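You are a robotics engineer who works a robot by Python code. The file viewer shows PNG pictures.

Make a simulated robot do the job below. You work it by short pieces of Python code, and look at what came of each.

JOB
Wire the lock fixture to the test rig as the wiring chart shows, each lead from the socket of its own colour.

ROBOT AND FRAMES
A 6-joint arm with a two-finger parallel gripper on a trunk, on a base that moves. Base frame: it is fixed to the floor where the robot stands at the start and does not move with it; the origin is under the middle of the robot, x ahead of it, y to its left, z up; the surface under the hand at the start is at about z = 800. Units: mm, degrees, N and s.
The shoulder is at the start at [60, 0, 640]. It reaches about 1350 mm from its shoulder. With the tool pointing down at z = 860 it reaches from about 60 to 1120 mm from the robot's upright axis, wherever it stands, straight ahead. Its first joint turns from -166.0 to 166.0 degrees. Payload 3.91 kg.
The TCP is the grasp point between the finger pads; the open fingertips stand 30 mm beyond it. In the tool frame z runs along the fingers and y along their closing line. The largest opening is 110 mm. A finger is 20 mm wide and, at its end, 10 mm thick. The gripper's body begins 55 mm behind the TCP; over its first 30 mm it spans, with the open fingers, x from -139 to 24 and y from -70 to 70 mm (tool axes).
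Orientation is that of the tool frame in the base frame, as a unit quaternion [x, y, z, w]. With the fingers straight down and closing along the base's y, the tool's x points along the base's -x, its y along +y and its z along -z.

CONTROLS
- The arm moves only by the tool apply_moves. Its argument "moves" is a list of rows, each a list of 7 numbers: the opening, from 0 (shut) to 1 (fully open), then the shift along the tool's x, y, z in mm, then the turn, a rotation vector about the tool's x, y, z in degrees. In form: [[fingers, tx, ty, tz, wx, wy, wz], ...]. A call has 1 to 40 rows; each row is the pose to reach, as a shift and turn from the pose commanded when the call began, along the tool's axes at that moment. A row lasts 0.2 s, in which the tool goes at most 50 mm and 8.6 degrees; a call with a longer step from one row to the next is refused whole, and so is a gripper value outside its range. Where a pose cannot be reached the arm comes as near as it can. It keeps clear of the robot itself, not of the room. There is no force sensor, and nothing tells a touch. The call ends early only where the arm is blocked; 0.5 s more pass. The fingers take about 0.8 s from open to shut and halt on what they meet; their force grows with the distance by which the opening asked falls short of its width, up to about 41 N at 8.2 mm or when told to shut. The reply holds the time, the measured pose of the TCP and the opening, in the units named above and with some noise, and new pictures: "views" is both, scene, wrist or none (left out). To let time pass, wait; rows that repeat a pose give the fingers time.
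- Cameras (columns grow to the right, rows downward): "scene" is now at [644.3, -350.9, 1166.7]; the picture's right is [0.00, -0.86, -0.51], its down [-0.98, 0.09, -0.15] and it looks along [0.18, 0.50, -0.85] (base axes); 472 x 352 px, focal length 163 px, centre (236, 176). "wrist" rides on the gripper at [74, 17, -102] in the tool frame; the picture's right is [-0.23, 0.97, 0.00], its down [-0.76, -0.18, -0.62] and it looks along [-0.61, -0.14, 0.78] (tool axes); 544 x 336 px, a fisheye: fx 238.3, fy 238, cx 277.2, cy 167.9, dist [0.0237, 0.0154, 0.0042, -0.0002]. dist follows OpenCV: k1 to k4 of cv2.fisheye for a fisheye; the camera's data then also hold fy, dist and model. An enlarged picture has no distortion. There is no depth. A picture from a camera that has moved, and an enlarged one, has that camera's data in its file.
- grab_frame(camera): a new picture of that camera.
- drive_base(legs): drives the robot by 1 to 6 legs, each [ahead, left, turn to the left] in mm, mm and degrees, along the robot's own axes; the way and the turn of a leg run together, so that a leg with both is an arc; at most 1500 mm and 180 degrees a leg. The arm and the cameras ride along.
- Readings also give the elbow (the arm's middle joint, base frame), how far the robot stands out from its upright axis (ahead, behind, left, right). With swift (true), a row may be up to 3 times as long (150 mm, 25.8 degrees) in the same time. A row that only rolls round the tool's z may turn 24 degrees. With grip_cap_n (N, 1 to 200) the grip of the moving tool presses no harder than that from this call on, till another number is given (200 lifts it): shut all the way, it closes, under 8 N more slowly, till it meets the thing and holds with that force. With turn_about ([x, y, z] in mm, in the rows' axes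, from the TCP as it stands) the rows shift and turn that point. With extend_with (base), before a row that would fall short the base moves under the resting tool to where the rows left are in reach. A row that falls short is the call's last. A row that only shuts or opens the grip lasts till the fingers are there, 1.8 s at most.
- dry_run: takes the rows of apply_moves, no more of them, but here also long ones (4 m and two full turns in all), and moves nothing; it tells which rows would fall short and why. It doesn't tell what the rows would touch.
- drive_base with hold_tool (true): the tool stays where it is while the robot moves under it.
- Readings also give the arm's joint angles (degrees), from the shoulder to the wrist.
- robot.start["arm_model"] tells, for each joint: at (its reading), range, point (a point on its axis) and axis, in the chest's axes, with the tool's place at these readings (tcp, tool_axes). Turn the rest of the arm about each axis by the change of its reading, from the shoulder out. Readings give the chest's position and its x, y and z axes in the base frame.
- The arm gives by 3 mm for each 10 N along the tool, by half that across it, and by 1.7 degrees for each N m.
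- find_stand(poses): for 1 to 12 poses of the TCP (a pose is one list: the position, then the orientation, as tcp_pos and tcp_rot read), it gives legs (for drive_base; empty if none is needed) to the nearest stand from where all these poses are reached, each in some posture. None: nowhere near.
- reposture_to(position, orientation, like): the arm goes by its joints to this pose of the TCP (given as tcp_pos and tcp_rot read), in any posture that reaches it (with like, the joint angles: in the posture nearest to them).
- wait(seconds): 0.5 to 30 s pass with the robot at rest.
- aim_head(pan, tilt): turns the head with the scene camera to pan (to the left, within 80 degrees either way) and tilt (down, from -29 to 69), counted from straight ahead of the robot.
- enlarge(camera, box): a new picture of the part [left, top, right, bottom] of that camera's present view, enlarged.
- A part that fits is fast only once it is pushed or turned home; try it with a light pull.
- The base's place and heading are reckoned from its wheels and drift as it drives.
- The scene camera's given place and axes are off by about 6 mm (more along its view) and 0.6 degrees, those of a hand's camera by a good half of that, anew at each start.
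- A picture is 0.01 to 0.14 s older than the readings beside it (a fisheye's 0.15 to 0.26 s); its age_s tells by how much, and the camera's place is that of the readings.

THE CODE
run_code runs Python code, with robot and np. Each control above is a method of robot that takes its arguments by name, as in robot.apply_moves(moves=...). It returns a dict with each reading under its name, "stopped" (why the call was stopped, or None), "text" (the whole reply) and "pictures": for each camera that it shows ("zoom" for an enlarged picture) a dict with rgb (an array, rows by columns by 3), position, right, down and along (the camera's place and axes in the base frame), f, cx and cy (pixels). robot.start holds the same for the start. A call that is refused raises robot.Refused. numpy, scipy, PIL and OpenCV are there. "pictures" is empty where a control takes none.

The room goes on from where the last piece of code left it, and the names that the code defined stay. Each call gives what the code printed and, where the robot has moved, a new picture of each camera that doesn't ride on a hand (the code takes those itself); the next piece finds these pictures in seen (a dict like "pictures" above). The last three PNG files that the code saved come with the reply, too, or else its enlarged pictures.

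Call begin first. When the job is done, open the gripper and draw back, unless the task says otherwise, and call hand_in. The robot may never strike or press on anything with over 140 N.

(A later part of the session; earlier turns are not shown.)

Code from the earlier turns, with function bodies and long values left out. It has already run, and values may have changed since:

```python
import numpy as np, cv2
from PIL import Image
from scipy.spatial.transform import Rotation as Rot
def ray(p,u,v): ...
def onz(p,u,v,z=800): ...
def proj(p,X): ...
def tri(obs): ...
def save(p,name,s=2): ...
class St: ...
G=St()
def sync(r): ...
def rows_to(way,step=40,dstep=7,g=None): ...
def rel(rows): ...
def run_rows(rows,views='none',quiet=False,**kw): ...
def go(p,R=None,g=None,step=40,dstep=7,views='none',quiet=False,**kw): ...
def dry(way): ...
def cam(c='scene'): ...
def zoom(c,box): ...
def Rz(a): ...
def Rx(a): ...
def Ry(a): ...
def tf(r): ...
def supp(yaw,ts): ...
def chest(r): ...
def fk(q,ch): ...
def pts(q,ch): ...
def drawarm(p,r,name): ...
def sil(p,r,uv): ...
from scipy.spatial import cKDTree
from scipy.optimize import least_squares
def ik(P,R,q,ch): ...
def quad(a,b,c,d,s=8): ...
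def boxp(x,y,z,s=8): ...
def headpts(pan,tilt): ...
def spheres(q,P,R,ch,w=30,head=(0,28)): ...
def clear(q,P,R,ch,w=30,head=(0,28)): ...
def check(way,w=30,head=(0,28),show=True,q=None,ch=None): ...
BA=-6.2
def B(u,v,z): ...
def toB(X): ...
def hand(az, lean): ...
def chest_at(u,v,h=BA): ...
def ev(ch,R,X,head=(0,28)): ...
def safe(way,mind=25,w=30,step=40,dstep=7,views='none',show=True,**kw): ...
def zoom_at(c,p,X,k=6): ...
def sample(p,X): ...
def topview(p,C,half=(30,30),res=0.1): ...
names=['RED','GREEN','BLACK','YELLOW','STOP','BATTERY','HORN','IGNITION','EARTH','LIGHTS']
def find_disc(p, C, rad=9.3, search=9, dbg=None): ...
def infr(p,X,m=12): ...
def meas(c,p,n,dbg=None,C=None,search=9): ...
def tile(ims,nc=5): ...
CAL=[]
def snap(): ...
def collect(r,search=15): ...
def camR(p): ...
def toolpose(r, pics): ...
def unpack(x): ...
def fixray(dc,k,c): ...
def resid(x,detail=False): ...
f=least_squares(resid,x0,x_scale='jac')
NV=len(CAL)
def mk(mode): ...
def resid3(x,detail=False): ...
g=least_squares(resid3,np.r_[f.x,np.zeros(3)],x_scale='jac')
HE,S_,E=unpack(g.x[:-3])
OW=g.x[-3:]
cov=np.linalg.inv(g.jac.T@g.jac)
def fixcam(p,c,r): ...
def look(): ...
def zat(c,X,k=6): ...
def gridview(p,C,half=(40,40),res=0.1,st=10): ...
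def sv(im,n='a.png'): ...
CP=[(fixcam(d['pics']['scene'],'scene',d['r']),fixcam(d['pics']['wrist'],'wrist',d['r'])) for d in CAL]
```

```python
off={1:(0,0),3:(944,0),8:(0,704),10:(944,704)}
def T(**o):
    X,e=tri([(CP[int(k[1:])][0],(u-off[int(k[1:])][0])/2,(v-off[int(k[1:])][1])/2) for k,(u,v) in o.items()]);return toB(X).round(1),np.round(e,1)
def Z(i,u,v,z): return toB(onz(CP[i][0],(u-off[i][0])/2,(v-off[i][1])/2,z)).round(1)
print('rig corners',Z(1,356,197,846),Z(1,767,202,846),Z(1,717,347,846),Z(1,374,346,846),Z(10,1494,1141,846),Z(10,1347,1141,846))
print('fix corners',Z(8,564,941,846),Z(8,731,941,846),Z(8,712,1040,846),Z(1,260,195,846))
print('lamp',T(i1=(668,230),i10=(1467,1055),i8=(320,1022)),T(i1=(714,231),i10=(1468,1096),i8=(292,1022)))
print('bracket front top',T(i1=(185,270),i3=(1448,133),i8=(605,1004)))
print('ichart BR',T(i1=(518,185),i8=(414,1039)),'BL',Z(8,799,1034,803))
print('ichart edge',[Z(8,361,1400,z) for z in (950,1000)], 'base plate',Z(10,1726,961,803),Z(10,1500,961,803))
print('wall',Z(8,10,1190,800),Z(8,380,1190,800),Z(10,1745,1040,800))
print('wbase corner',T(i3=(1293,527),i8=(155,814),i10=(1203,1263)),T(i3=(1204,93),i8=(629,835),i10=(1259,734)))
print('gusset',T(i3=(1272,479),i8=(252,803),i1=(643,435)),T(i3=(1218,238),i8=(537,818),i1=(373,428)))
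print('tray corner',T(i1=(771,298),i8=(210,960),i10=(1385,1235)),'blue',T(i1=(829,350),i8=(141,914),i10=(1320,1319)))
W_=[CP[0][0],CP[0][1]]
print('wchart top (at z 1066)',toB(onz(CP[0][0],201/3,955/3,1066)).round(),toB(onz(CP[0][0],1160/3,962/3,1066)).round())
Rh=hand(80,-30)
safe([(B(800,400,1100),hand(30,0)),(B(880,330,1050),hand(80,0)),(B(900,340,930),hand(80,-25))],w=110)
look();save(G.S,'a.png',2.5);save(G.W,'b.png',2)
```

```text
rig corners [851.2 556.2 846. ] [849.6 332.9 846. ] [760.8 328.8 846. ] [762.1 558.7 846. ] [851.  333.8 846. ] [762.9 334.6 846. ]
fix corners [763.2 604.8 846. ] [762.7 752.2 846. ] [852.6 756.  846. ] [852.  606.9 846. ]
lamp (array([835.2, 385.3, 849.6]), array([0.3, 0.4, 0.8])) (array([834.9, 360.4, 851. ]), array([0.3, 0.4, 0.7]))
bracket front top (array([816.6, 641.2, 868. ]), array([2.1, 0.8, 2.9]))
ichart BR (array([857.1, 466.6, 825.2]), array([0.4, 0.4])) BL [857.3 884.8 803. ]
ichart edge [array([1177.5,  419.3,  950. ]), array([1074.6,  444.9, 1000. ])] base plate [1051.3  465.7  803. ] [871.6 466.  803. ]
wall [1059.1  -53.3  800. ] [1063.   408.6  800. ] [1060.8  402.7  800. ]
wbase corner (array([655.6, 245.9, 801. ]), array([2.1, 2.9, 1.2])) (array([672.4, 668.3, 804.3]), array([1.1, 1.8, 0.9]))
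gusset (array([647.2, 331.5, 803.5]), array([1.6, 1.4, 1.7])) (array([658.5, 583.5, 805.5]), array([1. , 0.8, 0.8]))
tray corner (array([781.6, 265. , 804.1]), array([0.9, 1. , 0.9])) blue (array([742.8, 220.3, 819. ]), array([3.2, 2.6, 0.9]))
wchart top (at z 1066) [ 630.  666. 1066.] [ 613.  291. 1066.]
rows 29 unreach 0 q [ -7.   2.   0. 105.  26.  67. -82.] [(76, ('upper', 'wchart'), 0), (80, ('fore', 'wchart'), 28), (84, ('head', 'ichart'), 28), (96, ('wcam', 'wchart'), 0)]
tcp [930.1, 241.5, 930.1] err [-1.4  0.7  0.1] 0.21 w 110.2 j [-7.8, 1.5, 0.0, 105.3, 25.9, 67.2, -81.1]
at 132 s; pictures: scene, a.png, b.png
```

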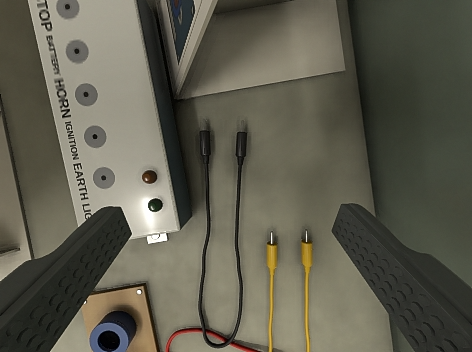

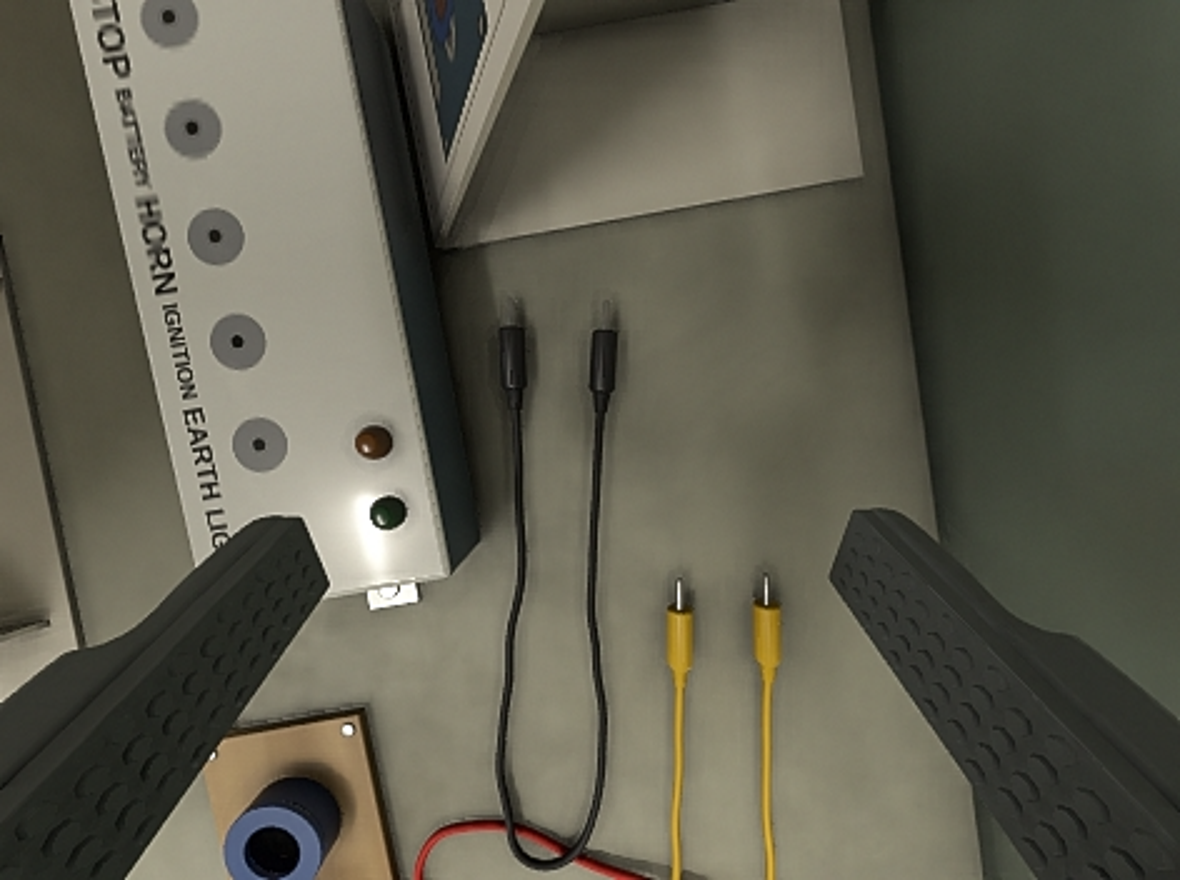

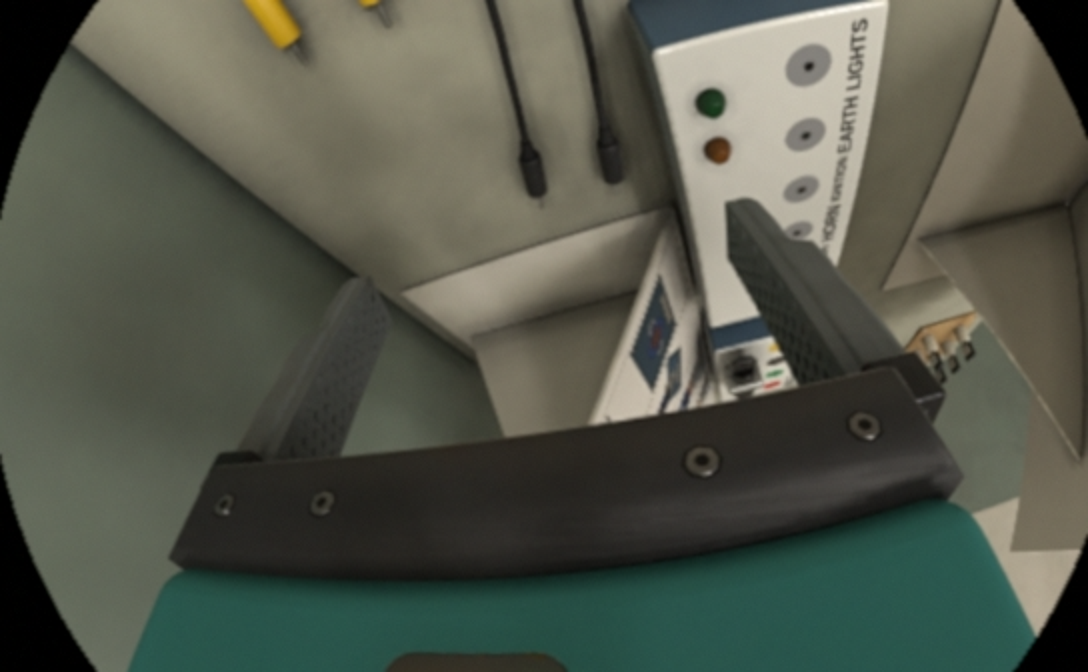

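```python
Xb=onz(G.S,603/2.5,355/2.5,807);Xy=onz(G.S,680/2.5,630/2.5,807);Xb2=onz(G.S,513/2.5,350/2.5,807)
print(toB(Xb),toB(Xb2),toB(Xy))
zs=[zat('scene',Xb,5),zat('wrist',Xb,6),zat('scene',Xy,4)]
sv(tile([cv2.resize(z['rgb'],None,fx=1.5,fy=1.5,interpolation=cv2.INTER_CUBIC) for z in zs[:2]],2),'a.png')
sv(np.hstack([gridview(zs[0],Xb,(25,35)),gridview(zs[1],Xb,(25,35))]),'b.png')
sv(gridview(zs[2],Xy,(20,40),0.07),'c.png')
```

```text
[918.90635315 406.75020231 807.        ] [879.6529804  415.86871536 807.        ] [932.22415733 276.17326267 807.        ]
at 132 s; pictures: a.png, b.png, c.png
```

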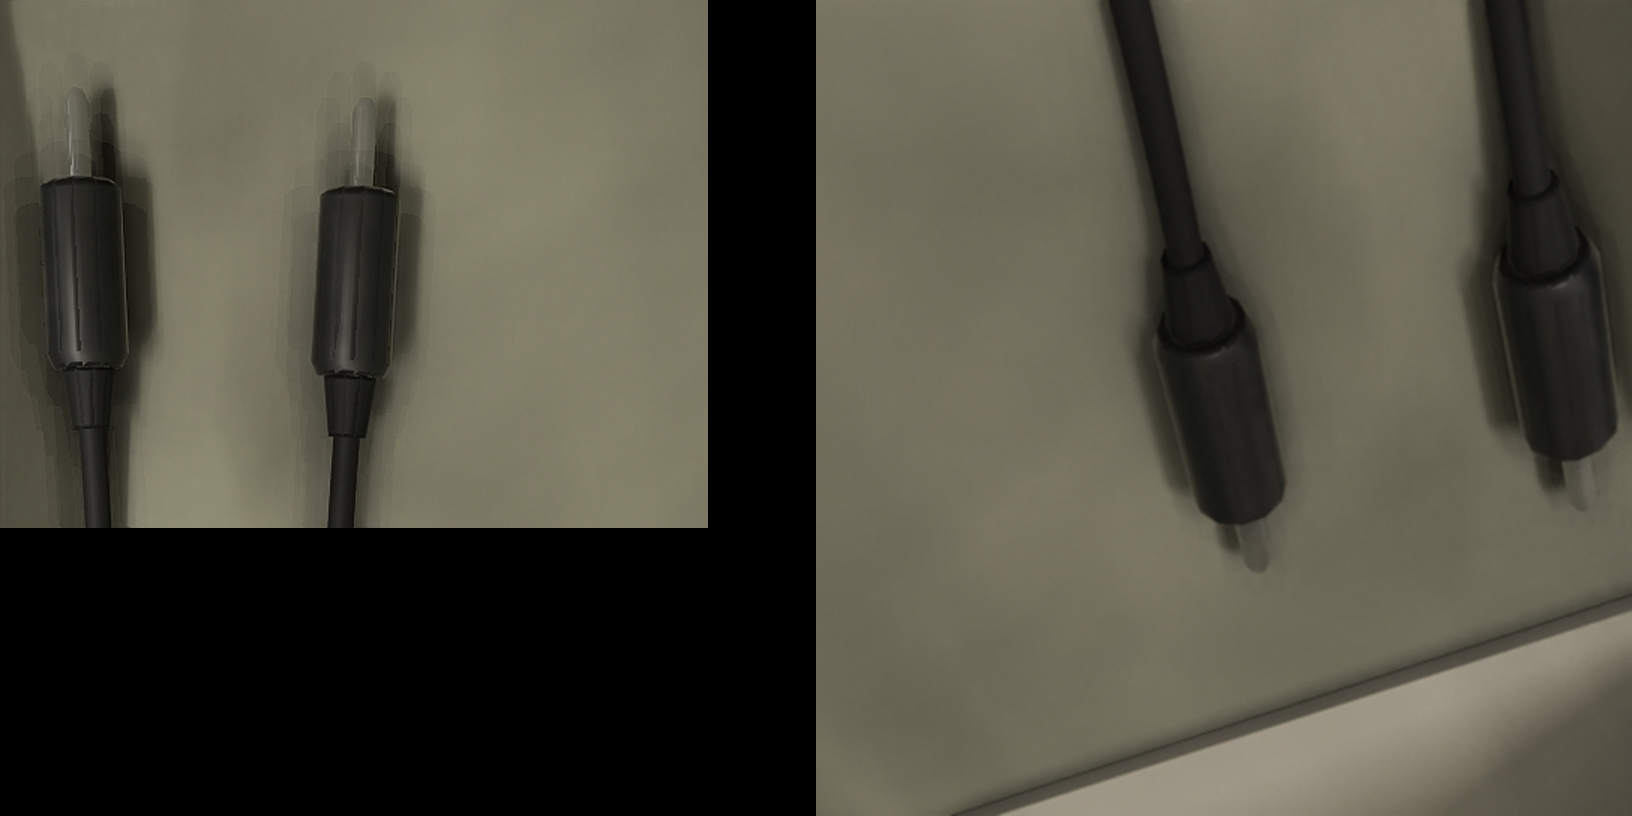

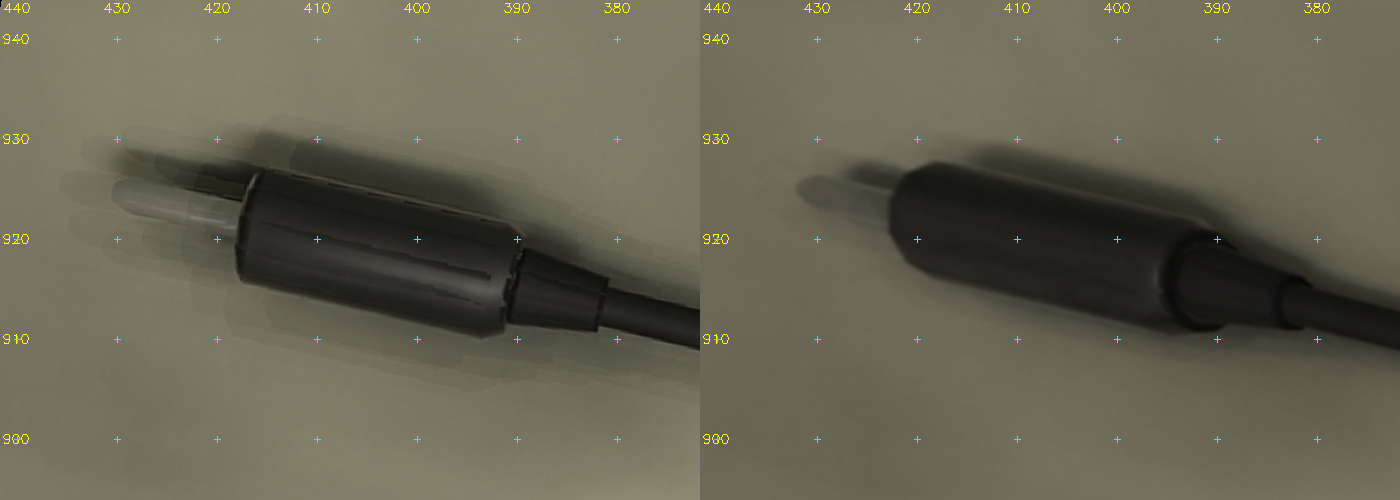

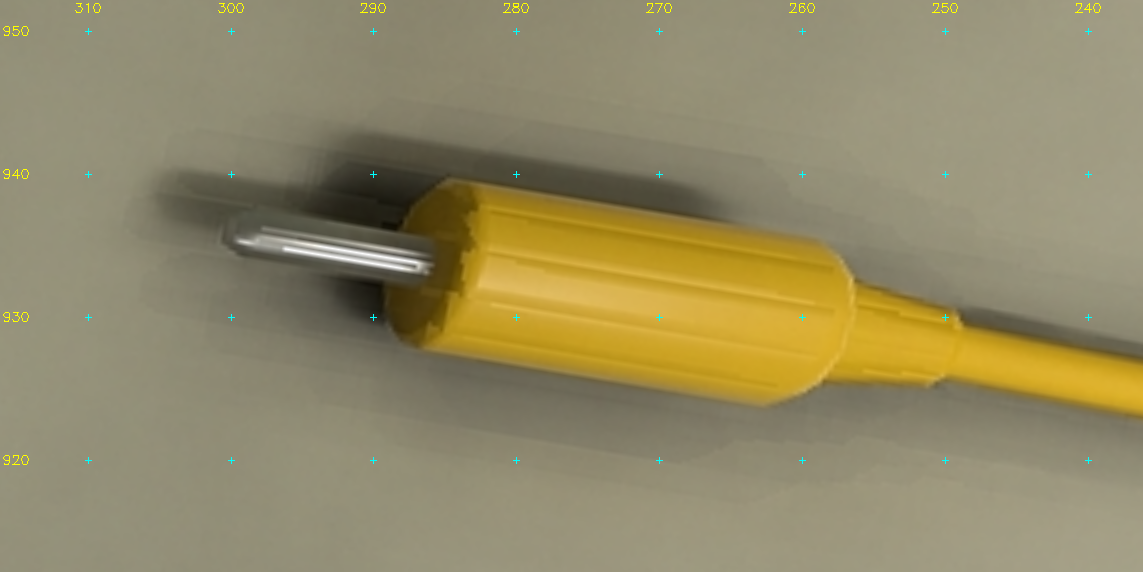

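```python
def grip(w,n=3,**kw):
    G.g=float(np.clip(w/110,0,1));r=robot.apply_moves(moves=[[G.g,0,0,0,0,0,0]]*n,**kw);G.last=r
    print('grip',r['grip_width'],r['stopped']);return r
grip(26);look()
def tw(x): return G.P+G.Rm.apply(x)
zs=[zat('scene',tw([0,0,25]),3),zat('wrist',tw([0,0,25]),4)]
def draw_line(im,p,Xs,col,s=1):
    uv=proj(p,np.array(Xs))*s-0.5
    cv2.polylines(im,[(uv*16).astype(np.int32)],False,col,1,cv2.LINE_AA,4)
ims=[]
for z in zs:
    im=cv2.resize(z['rgb'],None,fx=1.6,fy=1.6,interpolation=cv2.INTER_CUBIC)
    im=np.clip(255*(im/255.)**0.7,0,255).astype(np.uint8)
    for sg in (1,-1):
        draw_line(im,z,[tw([x,sg*G.last['grip_width']/2,zz]) for x,zz in [(-10,0),(-10,30),(10,30),(10,0),(-10,0)]],(255,255,0),1.6)
    ims.append(im)
sv(tile(ims,2))
```

```text
grip 26.2 None
at 133 s; pictures: scene, a.png
```

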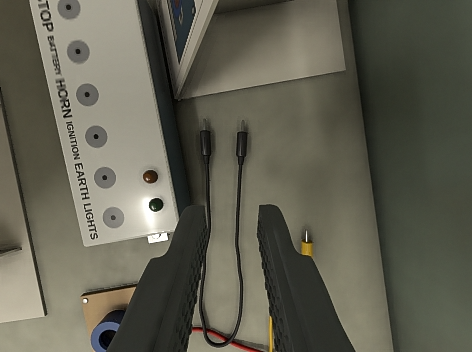

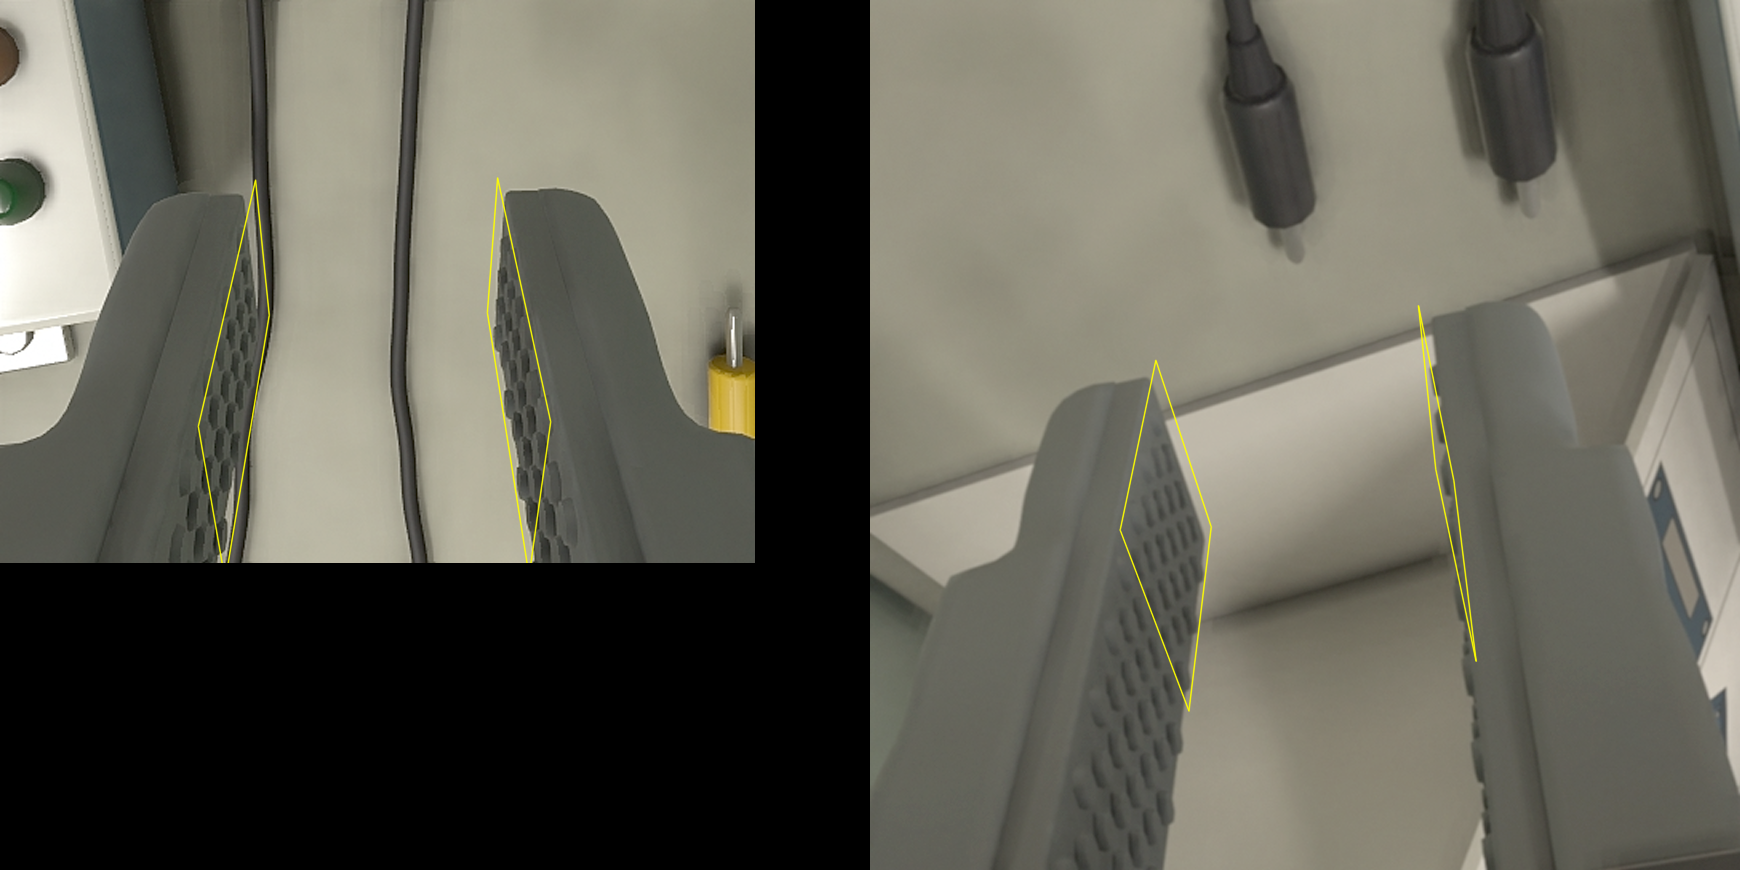

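```python
def supp_r(r):
    P,R=tf(r);x,y,h=r['robot x, y, heading'];a=Rz(h).apply([1,0,0]);return R.inv().apply(a),r['stands out'][0]-(P-[x,y,0])@a
for d in CAL+[dict(r=G.last)]:
    dd,s=supp_r(d['r']);print(dd.round(2),round(s,1),d['r']['grip_width'])
P0,R0=G.pos,G.R
safe([(B(880,300,1000),hand(80,0))])
for az in (90,75,60,45,30,15,0,-15,-30,-45,-60,-75,-90):
    r=safe([(B(880,300,1000),hand(az,0))],show=False,quiet=True);dd,s=supp_r(r);print(az,dd.round(2),round(s,1))
```

```text
[-1.  0. -0.] 113.7 110.2
[-1.  0. -0.] 114.1 110.2
[-0.71 -0.71 -0.  ] 105.1 110.2
[-0. -1.  0.] 73.0 110.2
[-0. -1. -0.] 71.7 110.2
[ 0.71 -0.71 -0.  ] 64.8 110.2
[ 1. -0. -0.] 102.0 110.2
[ 1. -0. -0.] 101.5 110.2
[ 0.98  0.   -0.17] 121.4 110.2
[1. 0. 0.] 102.4 110.2
[-0. -1.  0.] 70.1 110.2
[-0.5   0.86 -0.  ] 86.1 110.2
[-0.94  0.34  0.  ] 117.6 110.2
[-0.16 -0.98  0.07] 58.1 26.2
rows 5 unreach 0 q [-12.   1.   0.  97.   0.  82. -68.] [(89, ('fore', 'wchart'), 0), (90, ('head', 'ichart'), 0), (106, ('upper', 'wchart'), 0), (127, ('fing', 'ichart'), 0)]
tcp [907.6, 202.9, 999.9] err [ 0.3 -0.3 -0.1] 0.52 w 26.2 j [-12.2, 0.5, 0.0, 96.9, -0.2, 82.1, -67.4]
90 [-0. -1. -0.] 58.0
75 [-0.27 -0.96 -0.  ] 64.1
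60 [-0.5  -0.86 -0.  ] 87.5
45 [-0.71 -0.7   0.  ] 104.5
30 [-0.87 -0.5   0.  ] 116.4
15 [-0.97 -0.26  0.  ] 119.1
0 [-1.  0.  0.] 113.4
-15 [-0.96  0.26 -0.  ] 118.5
-30 [-0.86  0.5  -0.  ] 114.7
-45 [-0.71  0.71 -0.  ] 105.5
-60 [-0.5   0.87  0.  ] 87.9
-75 [-0.26  0.97 -0.  ] 65.5
-90 [0. 1. 0.] 57.6
at 149 s; pictures: scene
```

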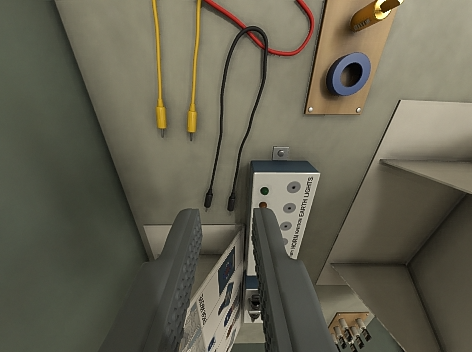

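```python
ZT=801.5;ZA=807.5;ZS=846.05
def bbox(u,v,z,s=6): return Rz(BA).apply(boxp(u,v,z,s))
OB={'wchart':quad(B(462,250,802),B(479,678,802),B(632,676,1068),B(613,252,1068)),
    'ichart':quad(B(866,465,803),B(858,888,803),B(1003,892,1068),B(1009,466,1068),6),
    'fchart':np.vstack([quad([840,-238,800],[790,-700,800],[900,-700,1090],[960,-220,1090]),quad([840,-238,800],[1040,-250,800],[960,-220,1090],[960,-220,1090])]),
    'gus':np.vstack([quad(B(u,v,803),B(470,v,803),B(570,v,975),B(578,v,975)) for u,v in ((650,335),(660,585))]),
    'wall':quad(B(1058,-400,800),B(1058,900,800),B(1058,900,1400),B(1058,-400,1400),12),
    'rig':np.vstack([bbox([762,851],[334,558],[802,846]),bbox([829,841],[354,392],[846,855],4)]),
    'fix':np.vstack([bbox([762,853],[605,757],[802,846]),bbox([815,850],[608,730],[846,878],5)]),
    'parts':np.vstack([bbox([720,765],[-70,245],[802,875],10),bbox([705,782],[-100,266],[802,808],10),bbox([530,610],[30,140],[802,865],10)])}
TREES={k:cKDTree(v) for k,v in OB.items()}
def prism(poly,y,s=8):
    o=[]
    for a,b in zip(poly,poly[1:]+poly[:1]):
        o.append(quad([a[0],y[0],a[1]],[b[0],y[0],b[1]],[b[0],y[1],b[1]],[a[0],y[1],a[1]],s))
    return np.vstack(o)
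HEAD=prism([(-114,-92),(-88,-38),(-70,-33),(-50,-40),(-30,-60),(-30,-135),(-95,-145)],[-38,38])
BODY=np.vstack([boxp([-26,26],[-59,59],[-90,-55],9),boxp([-35,35],[-59,59],[-135,-90],12),boxp([-45,45],[-45,45],[-205,-135],15)])
WCAM=prism([(102,-110),(75,-90),(55,-90),(30,-110),(30,-145),(85,-145)],[-10,58])
def spheres(q,P,R,ch,w=30,head=None):
    Q=pts(q,ch);wc=Q[5];a=(Q[4]-wc)/np.linalg.norm(Q[4]-wc)
    s=np.arange(0,560,15);out={}
    out['fore']=(wc+np.outer(s,a),np.interp(s,[0,60,130,290,360,560],[76,72,48,48,62,65]))
    out['upper']=(Q[1]+np.outer(np.linspace(0,1,30),Q[3]-Q[1]),np.full(30,75.))
    for n,X in (('body',BODY),('wcam',WCAM),('head',HEAD)): out[n]=(P+R.apply(X),np.zeros(len(X)))
    F=np.vstack([np.vstack([boxp([-10,10],sg*np.array([w/2,w/2+10]),[8,30],5),boxp([-11,11],sg*np.array([w/2,w/2+20]),[-55,8],8)]) for sg in (1,-1)])
    out['fing']=(P+R.apply(F),np.zeros(len(F)))
    return out
def clear(q,P,R,ch,w=30,head=None):
    res=[]
    for n,(X,rad) in spheres(q,P,R,ch,w).items():
        for k,t in TREES.items():
            res.append((float((t.query(X,distance_upper_bound=200)[0].clip(0,200)-rad).min()),n,k))
        if n not in ('fing','upper'): res.append((float((X[:,2]-rad).min()-ZT),n,'table'))
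    return sorted(res)
def grasp_pose(C,az,t,gap=0.8):
    # plug's pin points to azimuth az; t = tool's elevation; C = plug-axis point to hold
    R=hand(az,t-90);tr=np.radians(t);ov=ZA-ZT-gap
    if t>=89.9: c=np.array([0,0,30-ov])
    else:
        zs_=30-ov/np.sin(tr); xe=10-ov/np.cos(tr)
        if xe<-10: p2=np.array([-10,0,zs_+20/np.tan(tr)])
        else: p2=np.array([xe,0,30])
        c=(np.array([10,0,zs_])+p2)/2
    return np.array([C[0],C[1],ZA])-R.apply(c),R,c
for nm,C in (('far',B(918.5,400,ZA)),('near',B(879,408,ZA))):
    for t in (50,55,60,65,70):
        P,R,c=grasp_pose(C,77.5,t);q,e=ik(P,R,[-8,10,0,100,25,65,-80],chest(G.last))
        print(nm,t,c.round(1),[(round(a),b,k) for a,b,k in clear(q,P,R,chest(G.last),22)[:4]])
```

```text
far 50 [ 6.   0.  26.6] [(9, 'body', 'rig'), (28, 'fore', 'wchart'), (29, 'fing', 'rig'), (35, 'head', 'ichart')]
far 55 [ 5.5  0.  26.8] [(10, 'body', 'rig'), (26, 'head', 'ichart'), (30, 'fing', 'rig'), (31, 'fore', 'wchart')]
far 60 [ 4.8  0.  27. ] [(15, 'body', 'rig'), (17, 'head', 'ichart'), (31, 'fing', 'rig'), (35, 'fore', 'wchart')]
far 65 [ 3.8  0.  27.1] [(9, 'head', 'ichart'), (19, 'body', 'rig'), (32, 'fing', 'rig'), (39, 'fore', 'wchart')]
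far 70 [ 2.4  0.  27.2] [(2, 'head', 'ichart'), (24, 'body', 'rig'), (32, 'fing', 'rig'), (43, 'fore', 'wchart')]
near 50 [ 6.   0.  26.6] [(1, 'fing', 'rig'), (5, 'body', 'rig'), (9, 'fore', 'wchart'), (24, 'wcam', 'parts')]
near 55 [ 5.5  0.  26.8] [(1, 'fing', 'rig'), (8, 'body', 'rig'), (13, 'fore', 'wchart'), (27, 'head', 'ichart')]
near 60 [ 4.8  0.  27. ] [(0, 'fing', 'rig'), (13, 'body', 'rig'), (18, 'head', 'ichart'), (19, 'fore', 'wchart')]
near 65 [ 3.8  0.  27.1] [(1, 'fing', 'rig'), (10, 'head', 'ichart'), (18, 'body', 'rig'), (24, 'fore', 'wchart')]
near 70 [ 2.4  0.  27.2] [(1, 'fing', 'rig'), (2, 'head', 'ichart'), (22, 'body', 'rig'), (29, 'fore', 'wchart')]
at 149 s; pictures: none, as the robot has not moved
```

```python
grip(110,4)
safe([(B(900,200,1020),hand(0,0))],w=110)
look()
sv(gridview(G.S,B(900,220,804),(160,260),0.35,20),'a.png')
z=zat('scene',B(830,170,804),4);sv(gridview(z,B(830,175,804),(50,60),0.12),'b.png')
```

```text
grip 109.7 None
rows 19 unreach 0 q [-2.  2.  0. 94.  0. 84.  2.] [(42, ('head', 'wall'), 16), (82, ('fore', 'wall'), 18), (98, ('upper', 'wchart'), 18), (99, ('fing', 'wall'), 2)]
tcp [915.4, 101.7, 1020.3] err [-0.9  0.1  0.3] 0.42 w 109.7 j [-2.5, 1.1, 0.0, 94.1, 0.0, 84.3, 2.4]
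at 154 s; pictures: scene, a.png, b.png
```

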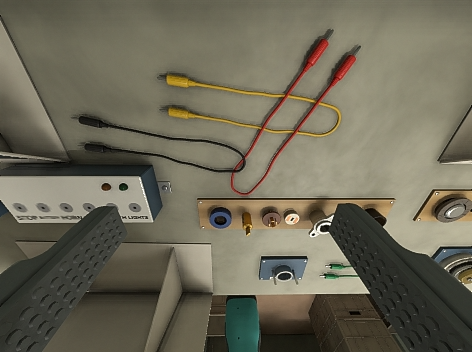

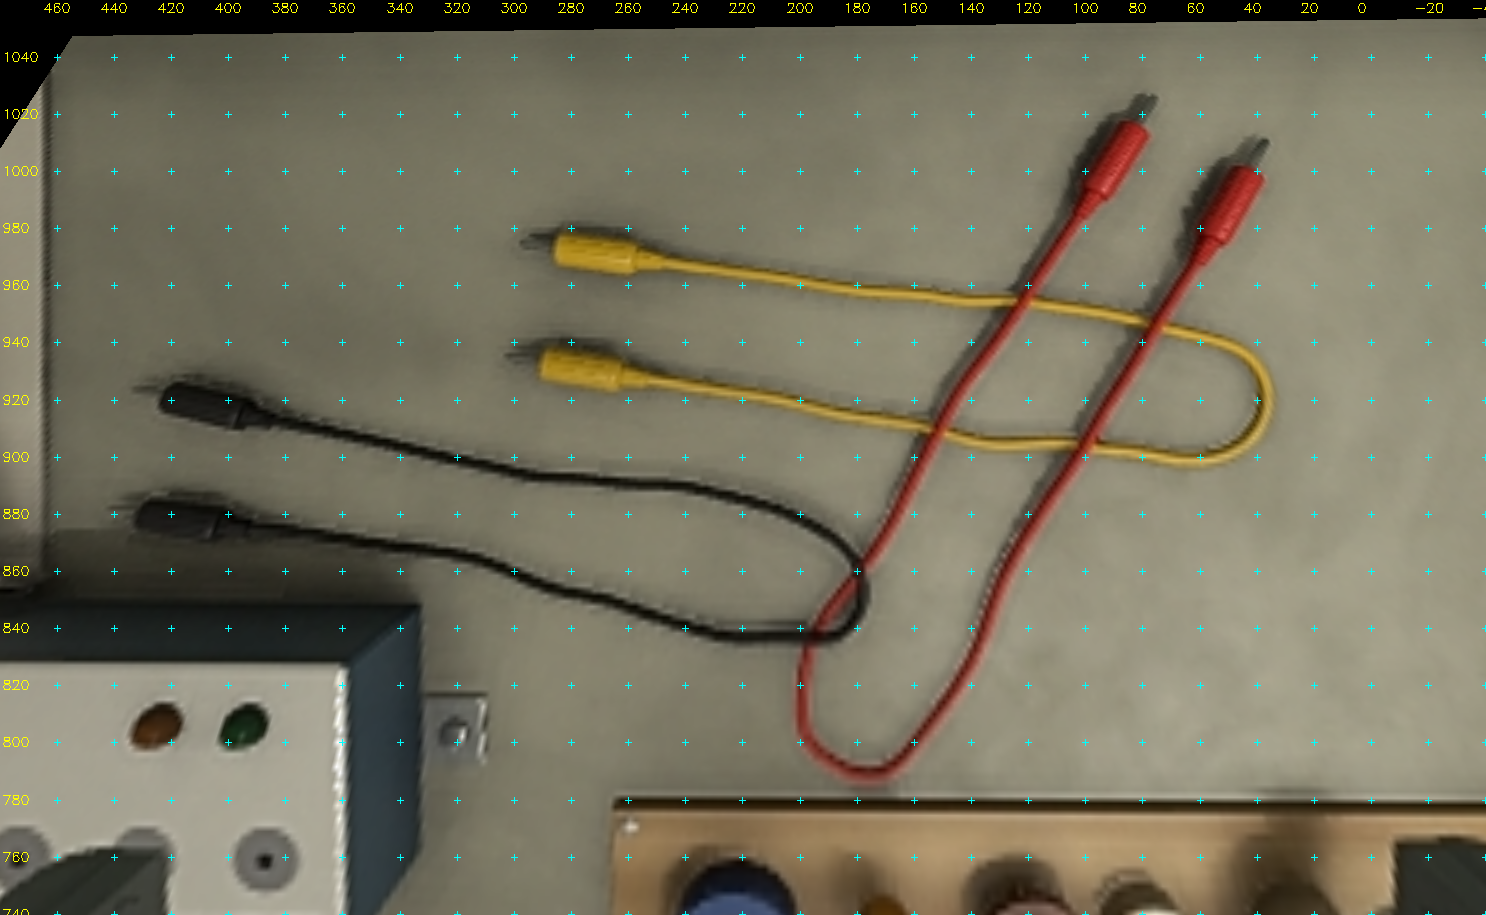

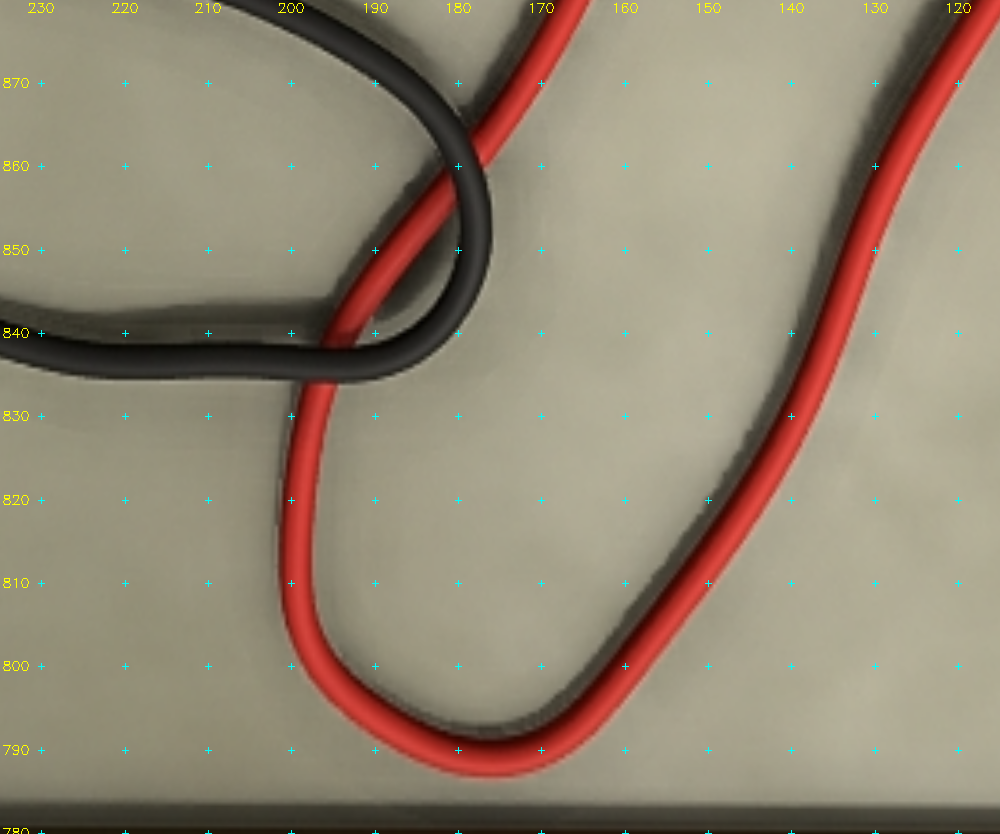

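```python
def cable_z(C,across,colf,span=8):
    zs=[zat('scene',C,6),zat('wrist',C,6)];res=[]
    al=np.cross([0,0,1],across)
    for s in (-8,-4,0,4,8):
        obs=[]
        for z in zs:
            t=np.arange(-span,span,0.05);X=C+al*s+np.outer(t,across);v=colf(sample(z,X))
            m=v>(v.max()+np.median(v))/2;obs.append((z,*proj(z,C+al*s+across*(t[m].min()+t[m].max())/2)))
        res.append(tri(obs)[0])
    return toB(np.mean(res,0)).round(2),np.std(np.array(res)[:,2]).round(2)
yel=lambda c:(c[:,0]+c[:,1]-2*c[:,2])/(c.sum(1)+20)
print(cable_z(B(922,220,803.5),B(1,0,0),yel));print(cable_z(B(963,220,803.5),B(1,0,0),yel))
print(cable_z(B(932,275,807.5),B(1,0,0),yel,14));print(cable_z(B(971,271,807.5),B(1,0,0),yel,14))
print(cable_z(B(790,177,803.5),B(1,0,0),lambda c:(c[:,0]-c[:,1])/(c.sum(1)+20),7))
print(cable_z(B(842,240,803.5),B(1,0,0),lambda c:-c.sum(1)))
```

```text
(array([922.51, 220.01, 803.24]), np.float64(0.22))
(array([964.71, 220.01, 803.21]), np.float64(0.3))
(array([931.5 , 275.19, 806.69]), np.float64(0.31))
(array([971.46, 271.14, 806.9 ]), np.float64(0.0))
Traceback (most recent call last):
  File "code37", line 15, in <module>
    print(cable_z(B(790,177,803.5),B(1,0,0),lambda c:(c[:,0]-c[:,1])/(c.sum(1)+20),7))
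          ~~~~~~~^^^^^^^^^^^^^^^^^^^^^^^^^^^^^^^^^^^^^^^^^^^^^^^^^^^^^^^^^^^^^^^^^^^^
  File "code37", line 9, in cable_z
    m=v>(v.max()+np.median(v))/2;obs.append((z,*proj(z,C+al*s+across*(t[m].min()+t[m].max())/2)))
                                                                      ~~~~~~~~^^
ValueError: zero-size array to reduction operation minimum which has no identity
at 154 s; pictures: 392_zoom.png, 393_zoom.png, 394_zoom.png
```

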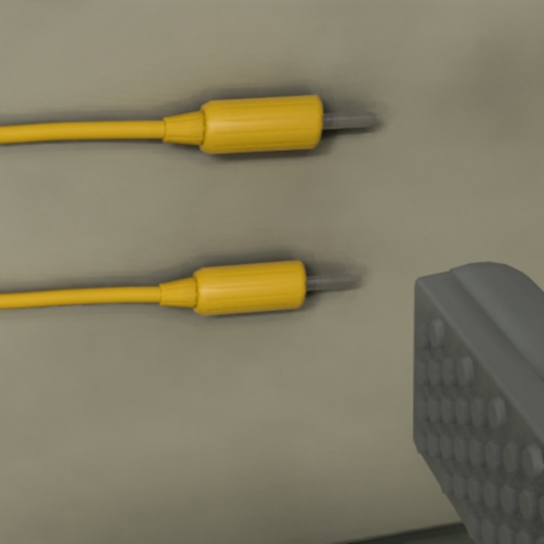

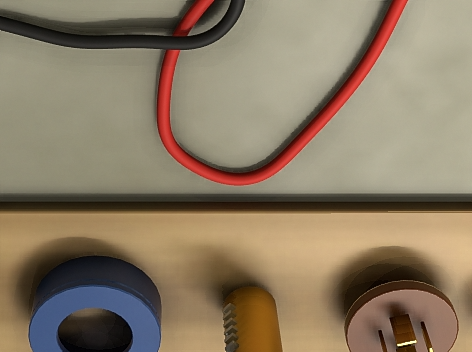

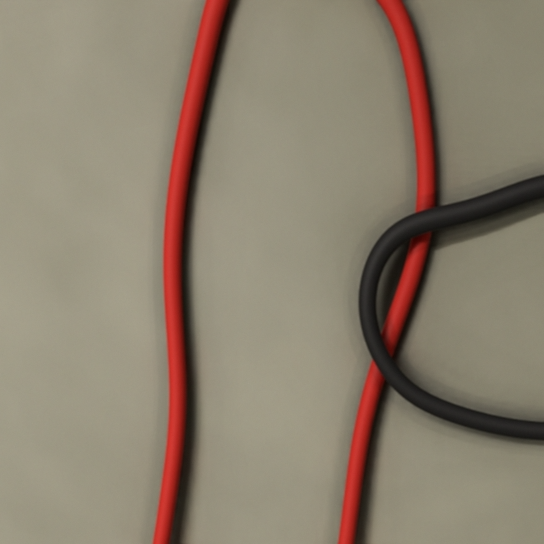

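```python
ZT=801.1;ZA=807.0
def nav(P,R=None,mind=15,**kw):
    return safe([(P,R)],mind=mind,w=G.g*110,**kw)
def fine(P,R=None,step=8,dstep=3,**kw):
    # P,R are wanted in the frame of the last look(); shift the command by the same amount
    Rn=G.R if R is None else R*G.Rm.inv()*G.Rc
    return run_rows(rows_to([(G.Pc+(np.array(P)-G.P),Rn)],step,dstep),**kw)
_look=look
def look():
    o=_look();G.Pc,G.Rc=G.pos.copy(),G.R;return o
def mark(z,s=1.5,gam=0.8):
    im=cv2.resize(z['rgb'],None,fx=s,fy=s,interpolation=cv2.INTER_CUBIC)
    return np.clip(255*(im/255.)**gam,0,255).astype(np.uint8)
def both(X,k=(3,4),n='a.png',lines=(),s=1.5):
    zs=[zat('scene',X,k[0]),zat('wrist',X,k[1])];ims=[]
    for z in zs:
        sc=s*(544/472 if z['c']=='scene' else 0.75*1.0)
        im=mark(z,sc)
        for L,col in lines: draw_line(im,z,L,col,sc)
        ims.append(im)
    sv(tile(ims,2),n);return zs
def tiprect(P,R,w):
    return [([P+R.apply([x,sg*y,30]) for x,y in [(-10,w/2),(10,w/2),(10,w/2+10),(-10,w/2+10),(-10,w/2)]],(0,255,255)) for sg in (1,-1)]
grip(16)
Pk=B(837.5,222,ZT+30.8);Rk=hand(90,0)
nav(B(850,222,950),Rk);nav(Pk+[0,0,30],Rk)
look();both(Pk-[0,0,30],lines=tiprect(Pk,Rk,16))
print(G.P-G.pos)
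```

```text
grip 16.0 None
rows 18 unreach 0 q [ -5.  -3.   0. 106.   0.  77. -85.] [(44, ('head', 'wall'), 0), (81, ('fing', 'parts'), 17), (85, ('fore', 'wall'), 0), (98, ('upper', 'wchart'), 0)]
tcp [868.0, 128.9, 950.8] err [-1.  -0.   0.8] 0.33 w 16.0 j [-5.0, -3.0, 0.0, 105.9, -0.1, 76.7, -85.0]
rows 5 unreach 0 q [ -5.  -2.   0. 114.   0.  67. -85.] [(44, ('body', 'parts'), 4), (44, ('fing', 'parts'), 4), (49, ('fore', 'wchart'), 4), (51, ('head', 'parts'), 4)]
tcp [855.8, 130.9, 859.9] err [-0.8  0.6 -2. ] 0.26 w 16.0 j [-5.0, -2.3, 0.0, 114.7, -0.1, 67.3, -84.9]
[-0.67728929  0.5479464  -2.        ]
at 160 s; pictures: scene, a.png
```

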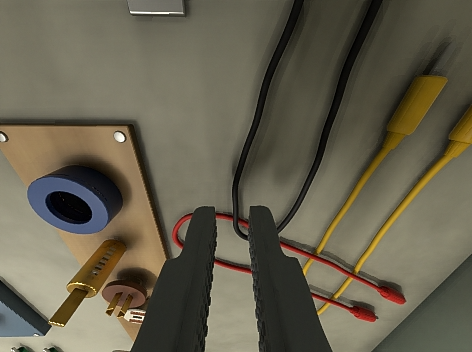

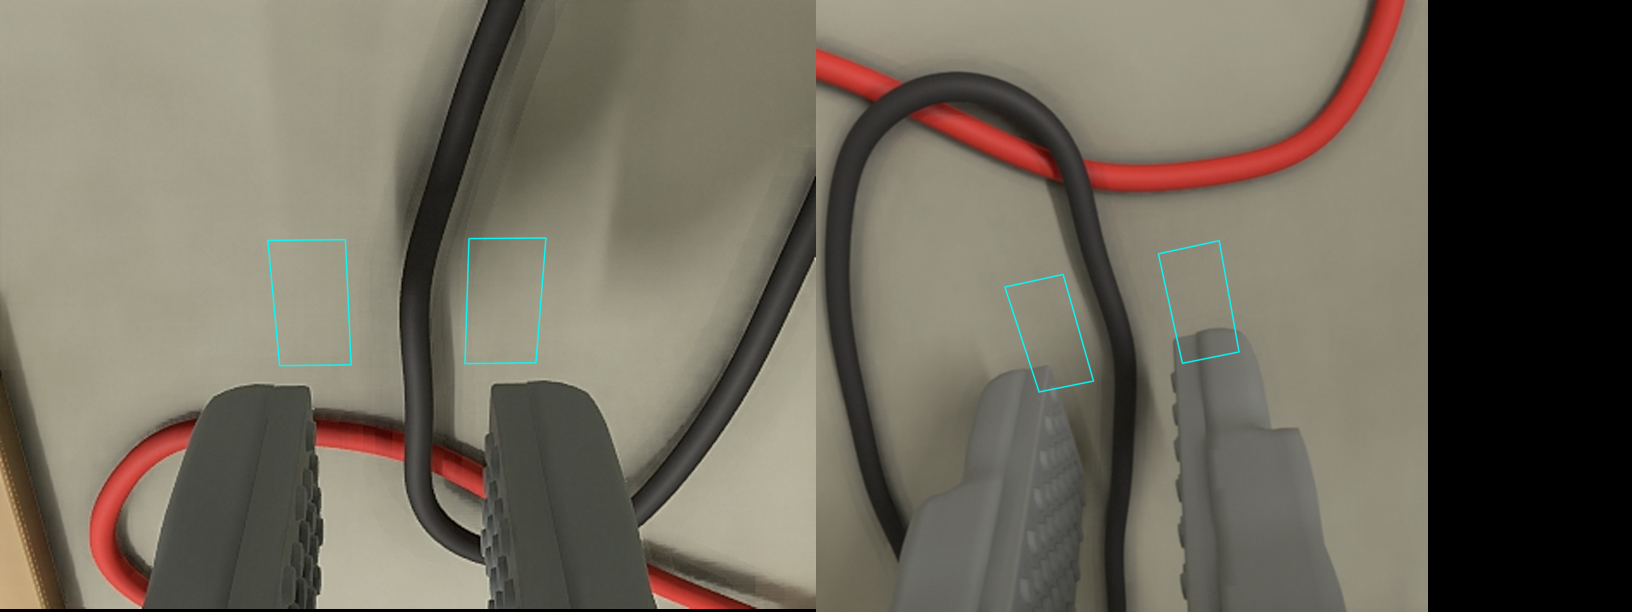

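```python
go(Pk+B(1,-1,0.3),Rk,step=8)
grip(0,6,grip_cap_n=20)
go(G.pos+[0,0,15],step=6)
look();both(tw([0,0,30]));print(G.last['grip_width'])
```

```text
tcp [856.9, 129.0, 833.2] err [-0.6 -0.1  1. ] 0.26 w 16.0 j [-4.9, -1.2, 0.0, 116.7, -0.1, 64.1, -85.0]
grip 3.2 None
tcp [856.2, 129.1, 848.5] err [-1.3 -0.   1.3] 0.17 w 3.2 j [-4.9, -1.6, 0.0, 115.5, -0.1, 65.9, -84.9]
3.2
at 164 s; pictures: scene, a.png
```

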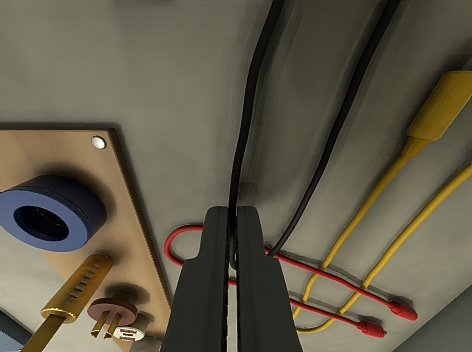

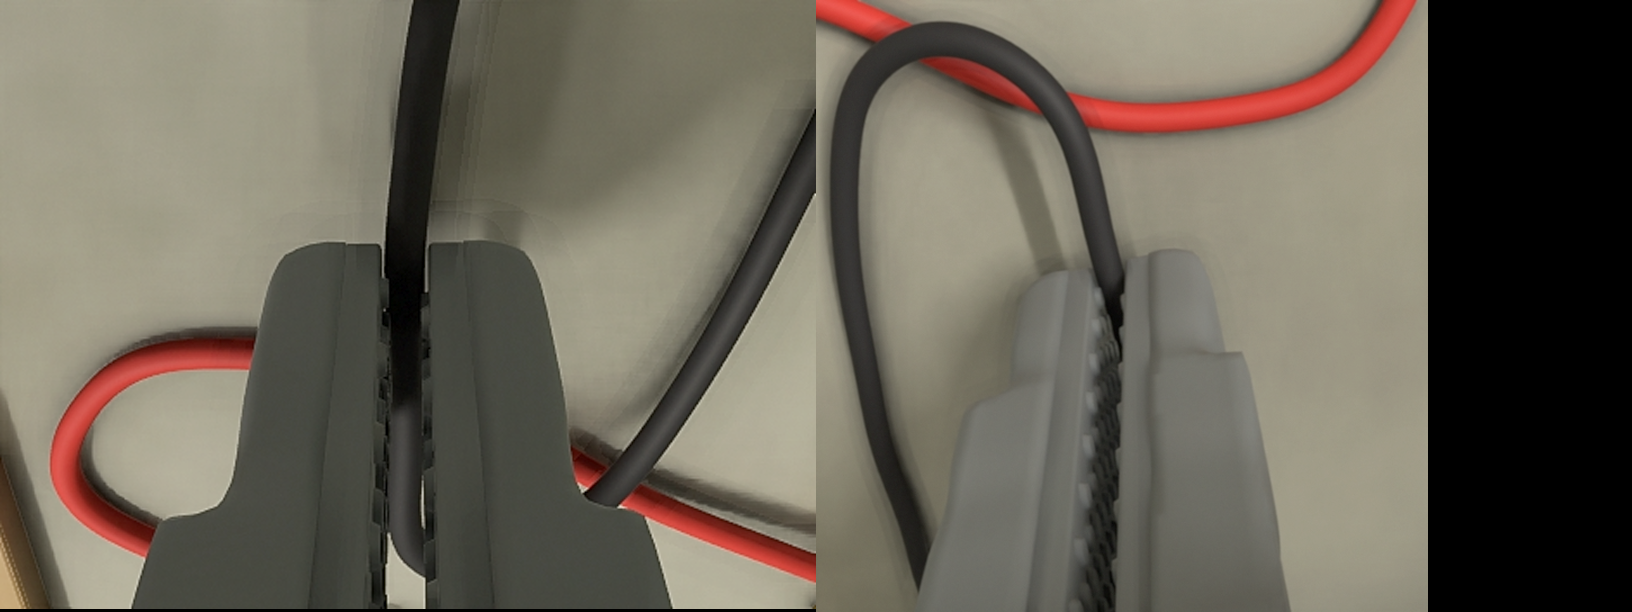

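```python
nav(B(838,78,852),Rk,step=10)
look();sv(gridview(G.S,B(900,260,807),(130,200),0.3,20),'a.png')
```

```text
rows 8 unreach 0 q [  10.   -1.    0.  114.    0.   66. -100.] [(31, ('body', 'parts'), 0), (36, ('head', 'parts'), 2), (47, ('fing', 'parts'), 0), (50, ('fore', 'wchart'), 0)]
tcp [840.9, -12.9, 851.9] err [-0.6  0.1 -0.1] 0.12 w 3.2 j [10.0, -1.3, 0.0, 114.7, 0.0, 66.4, -99.9]
at 168 s; pictures: scene, a.png
```

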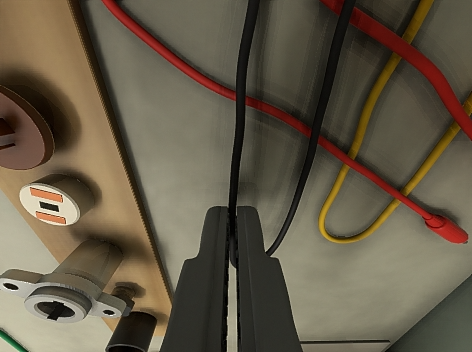

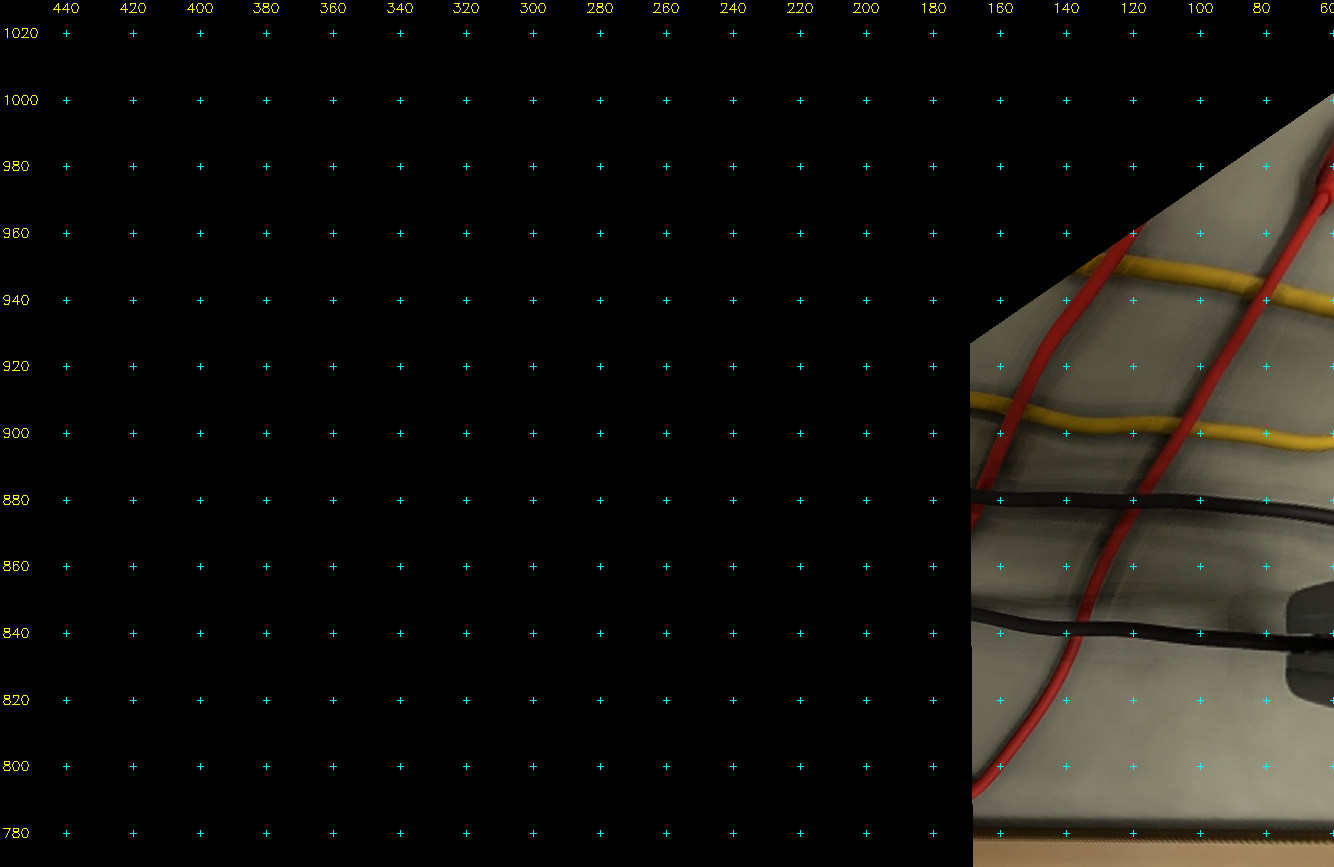

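```python
go(B(838,78,835),Rk,step=8);grip(16,3,grip_cap_n=200)
go(G.pos+[0,0,50],step=20);grip(26,2)
nav(B(860,150,940),Rk);nav(B(880,260,900),Rk)
look();sv(gridview(G.S,B(890,260,807),(110,110),0.2,20),'a.png')
```

```text
tcp [840.7, -13.8, 834.3] err [-0.8 -0.8 -0.7] 0.12 w 3.2 j [10.0, -0.7, 0.0, 115.9, 0.0, 64.6, -99.9]
grip 16.2 None
tcp [840.7, -12.0, 885.6] err [-0.8  1.   0.6] 0.12 w 16.2 j [10.0, -2.2, 0.0, 112.0, 0.0, 70.0, -99.9]
grip 26.0 None
rows 5 unreach 0 q [  3.  -2.   0. 106.   0.  76. -92.] [(46, ('fing', 'parts'), 0), (67, ('head', 'parts'), 0), (78, ('body', 'parts'), 0), (107, ('upper', 'wchart'), 4)]
tcp [870.4, 55.3, 940.7] err [-0.8 -0.9  0.7] 0.23 w 26.0 j [2.3, -1.9, 0.0, 105.8, -0.1, 76.1, -92.2]
rows 6 unreach 0 q [ -8.   2.   0. 107.   0.  72. -82.] [(69, ('fing', 'rig'), 5), (74, ('fore', 'wchart'), 5), (80, ('fing', 'parts'), 0), (82, ('head', 'rig'), 5)]
tcp [902.5, 164.6, 900.3] err [-0.4  1.2  0.3] 0.36 w 26.0 j [-8.4, 1.3, 0.0, 106.5, -0.2, 72.1, -81.4]
at 175 s; pictures: scene, a.png
```

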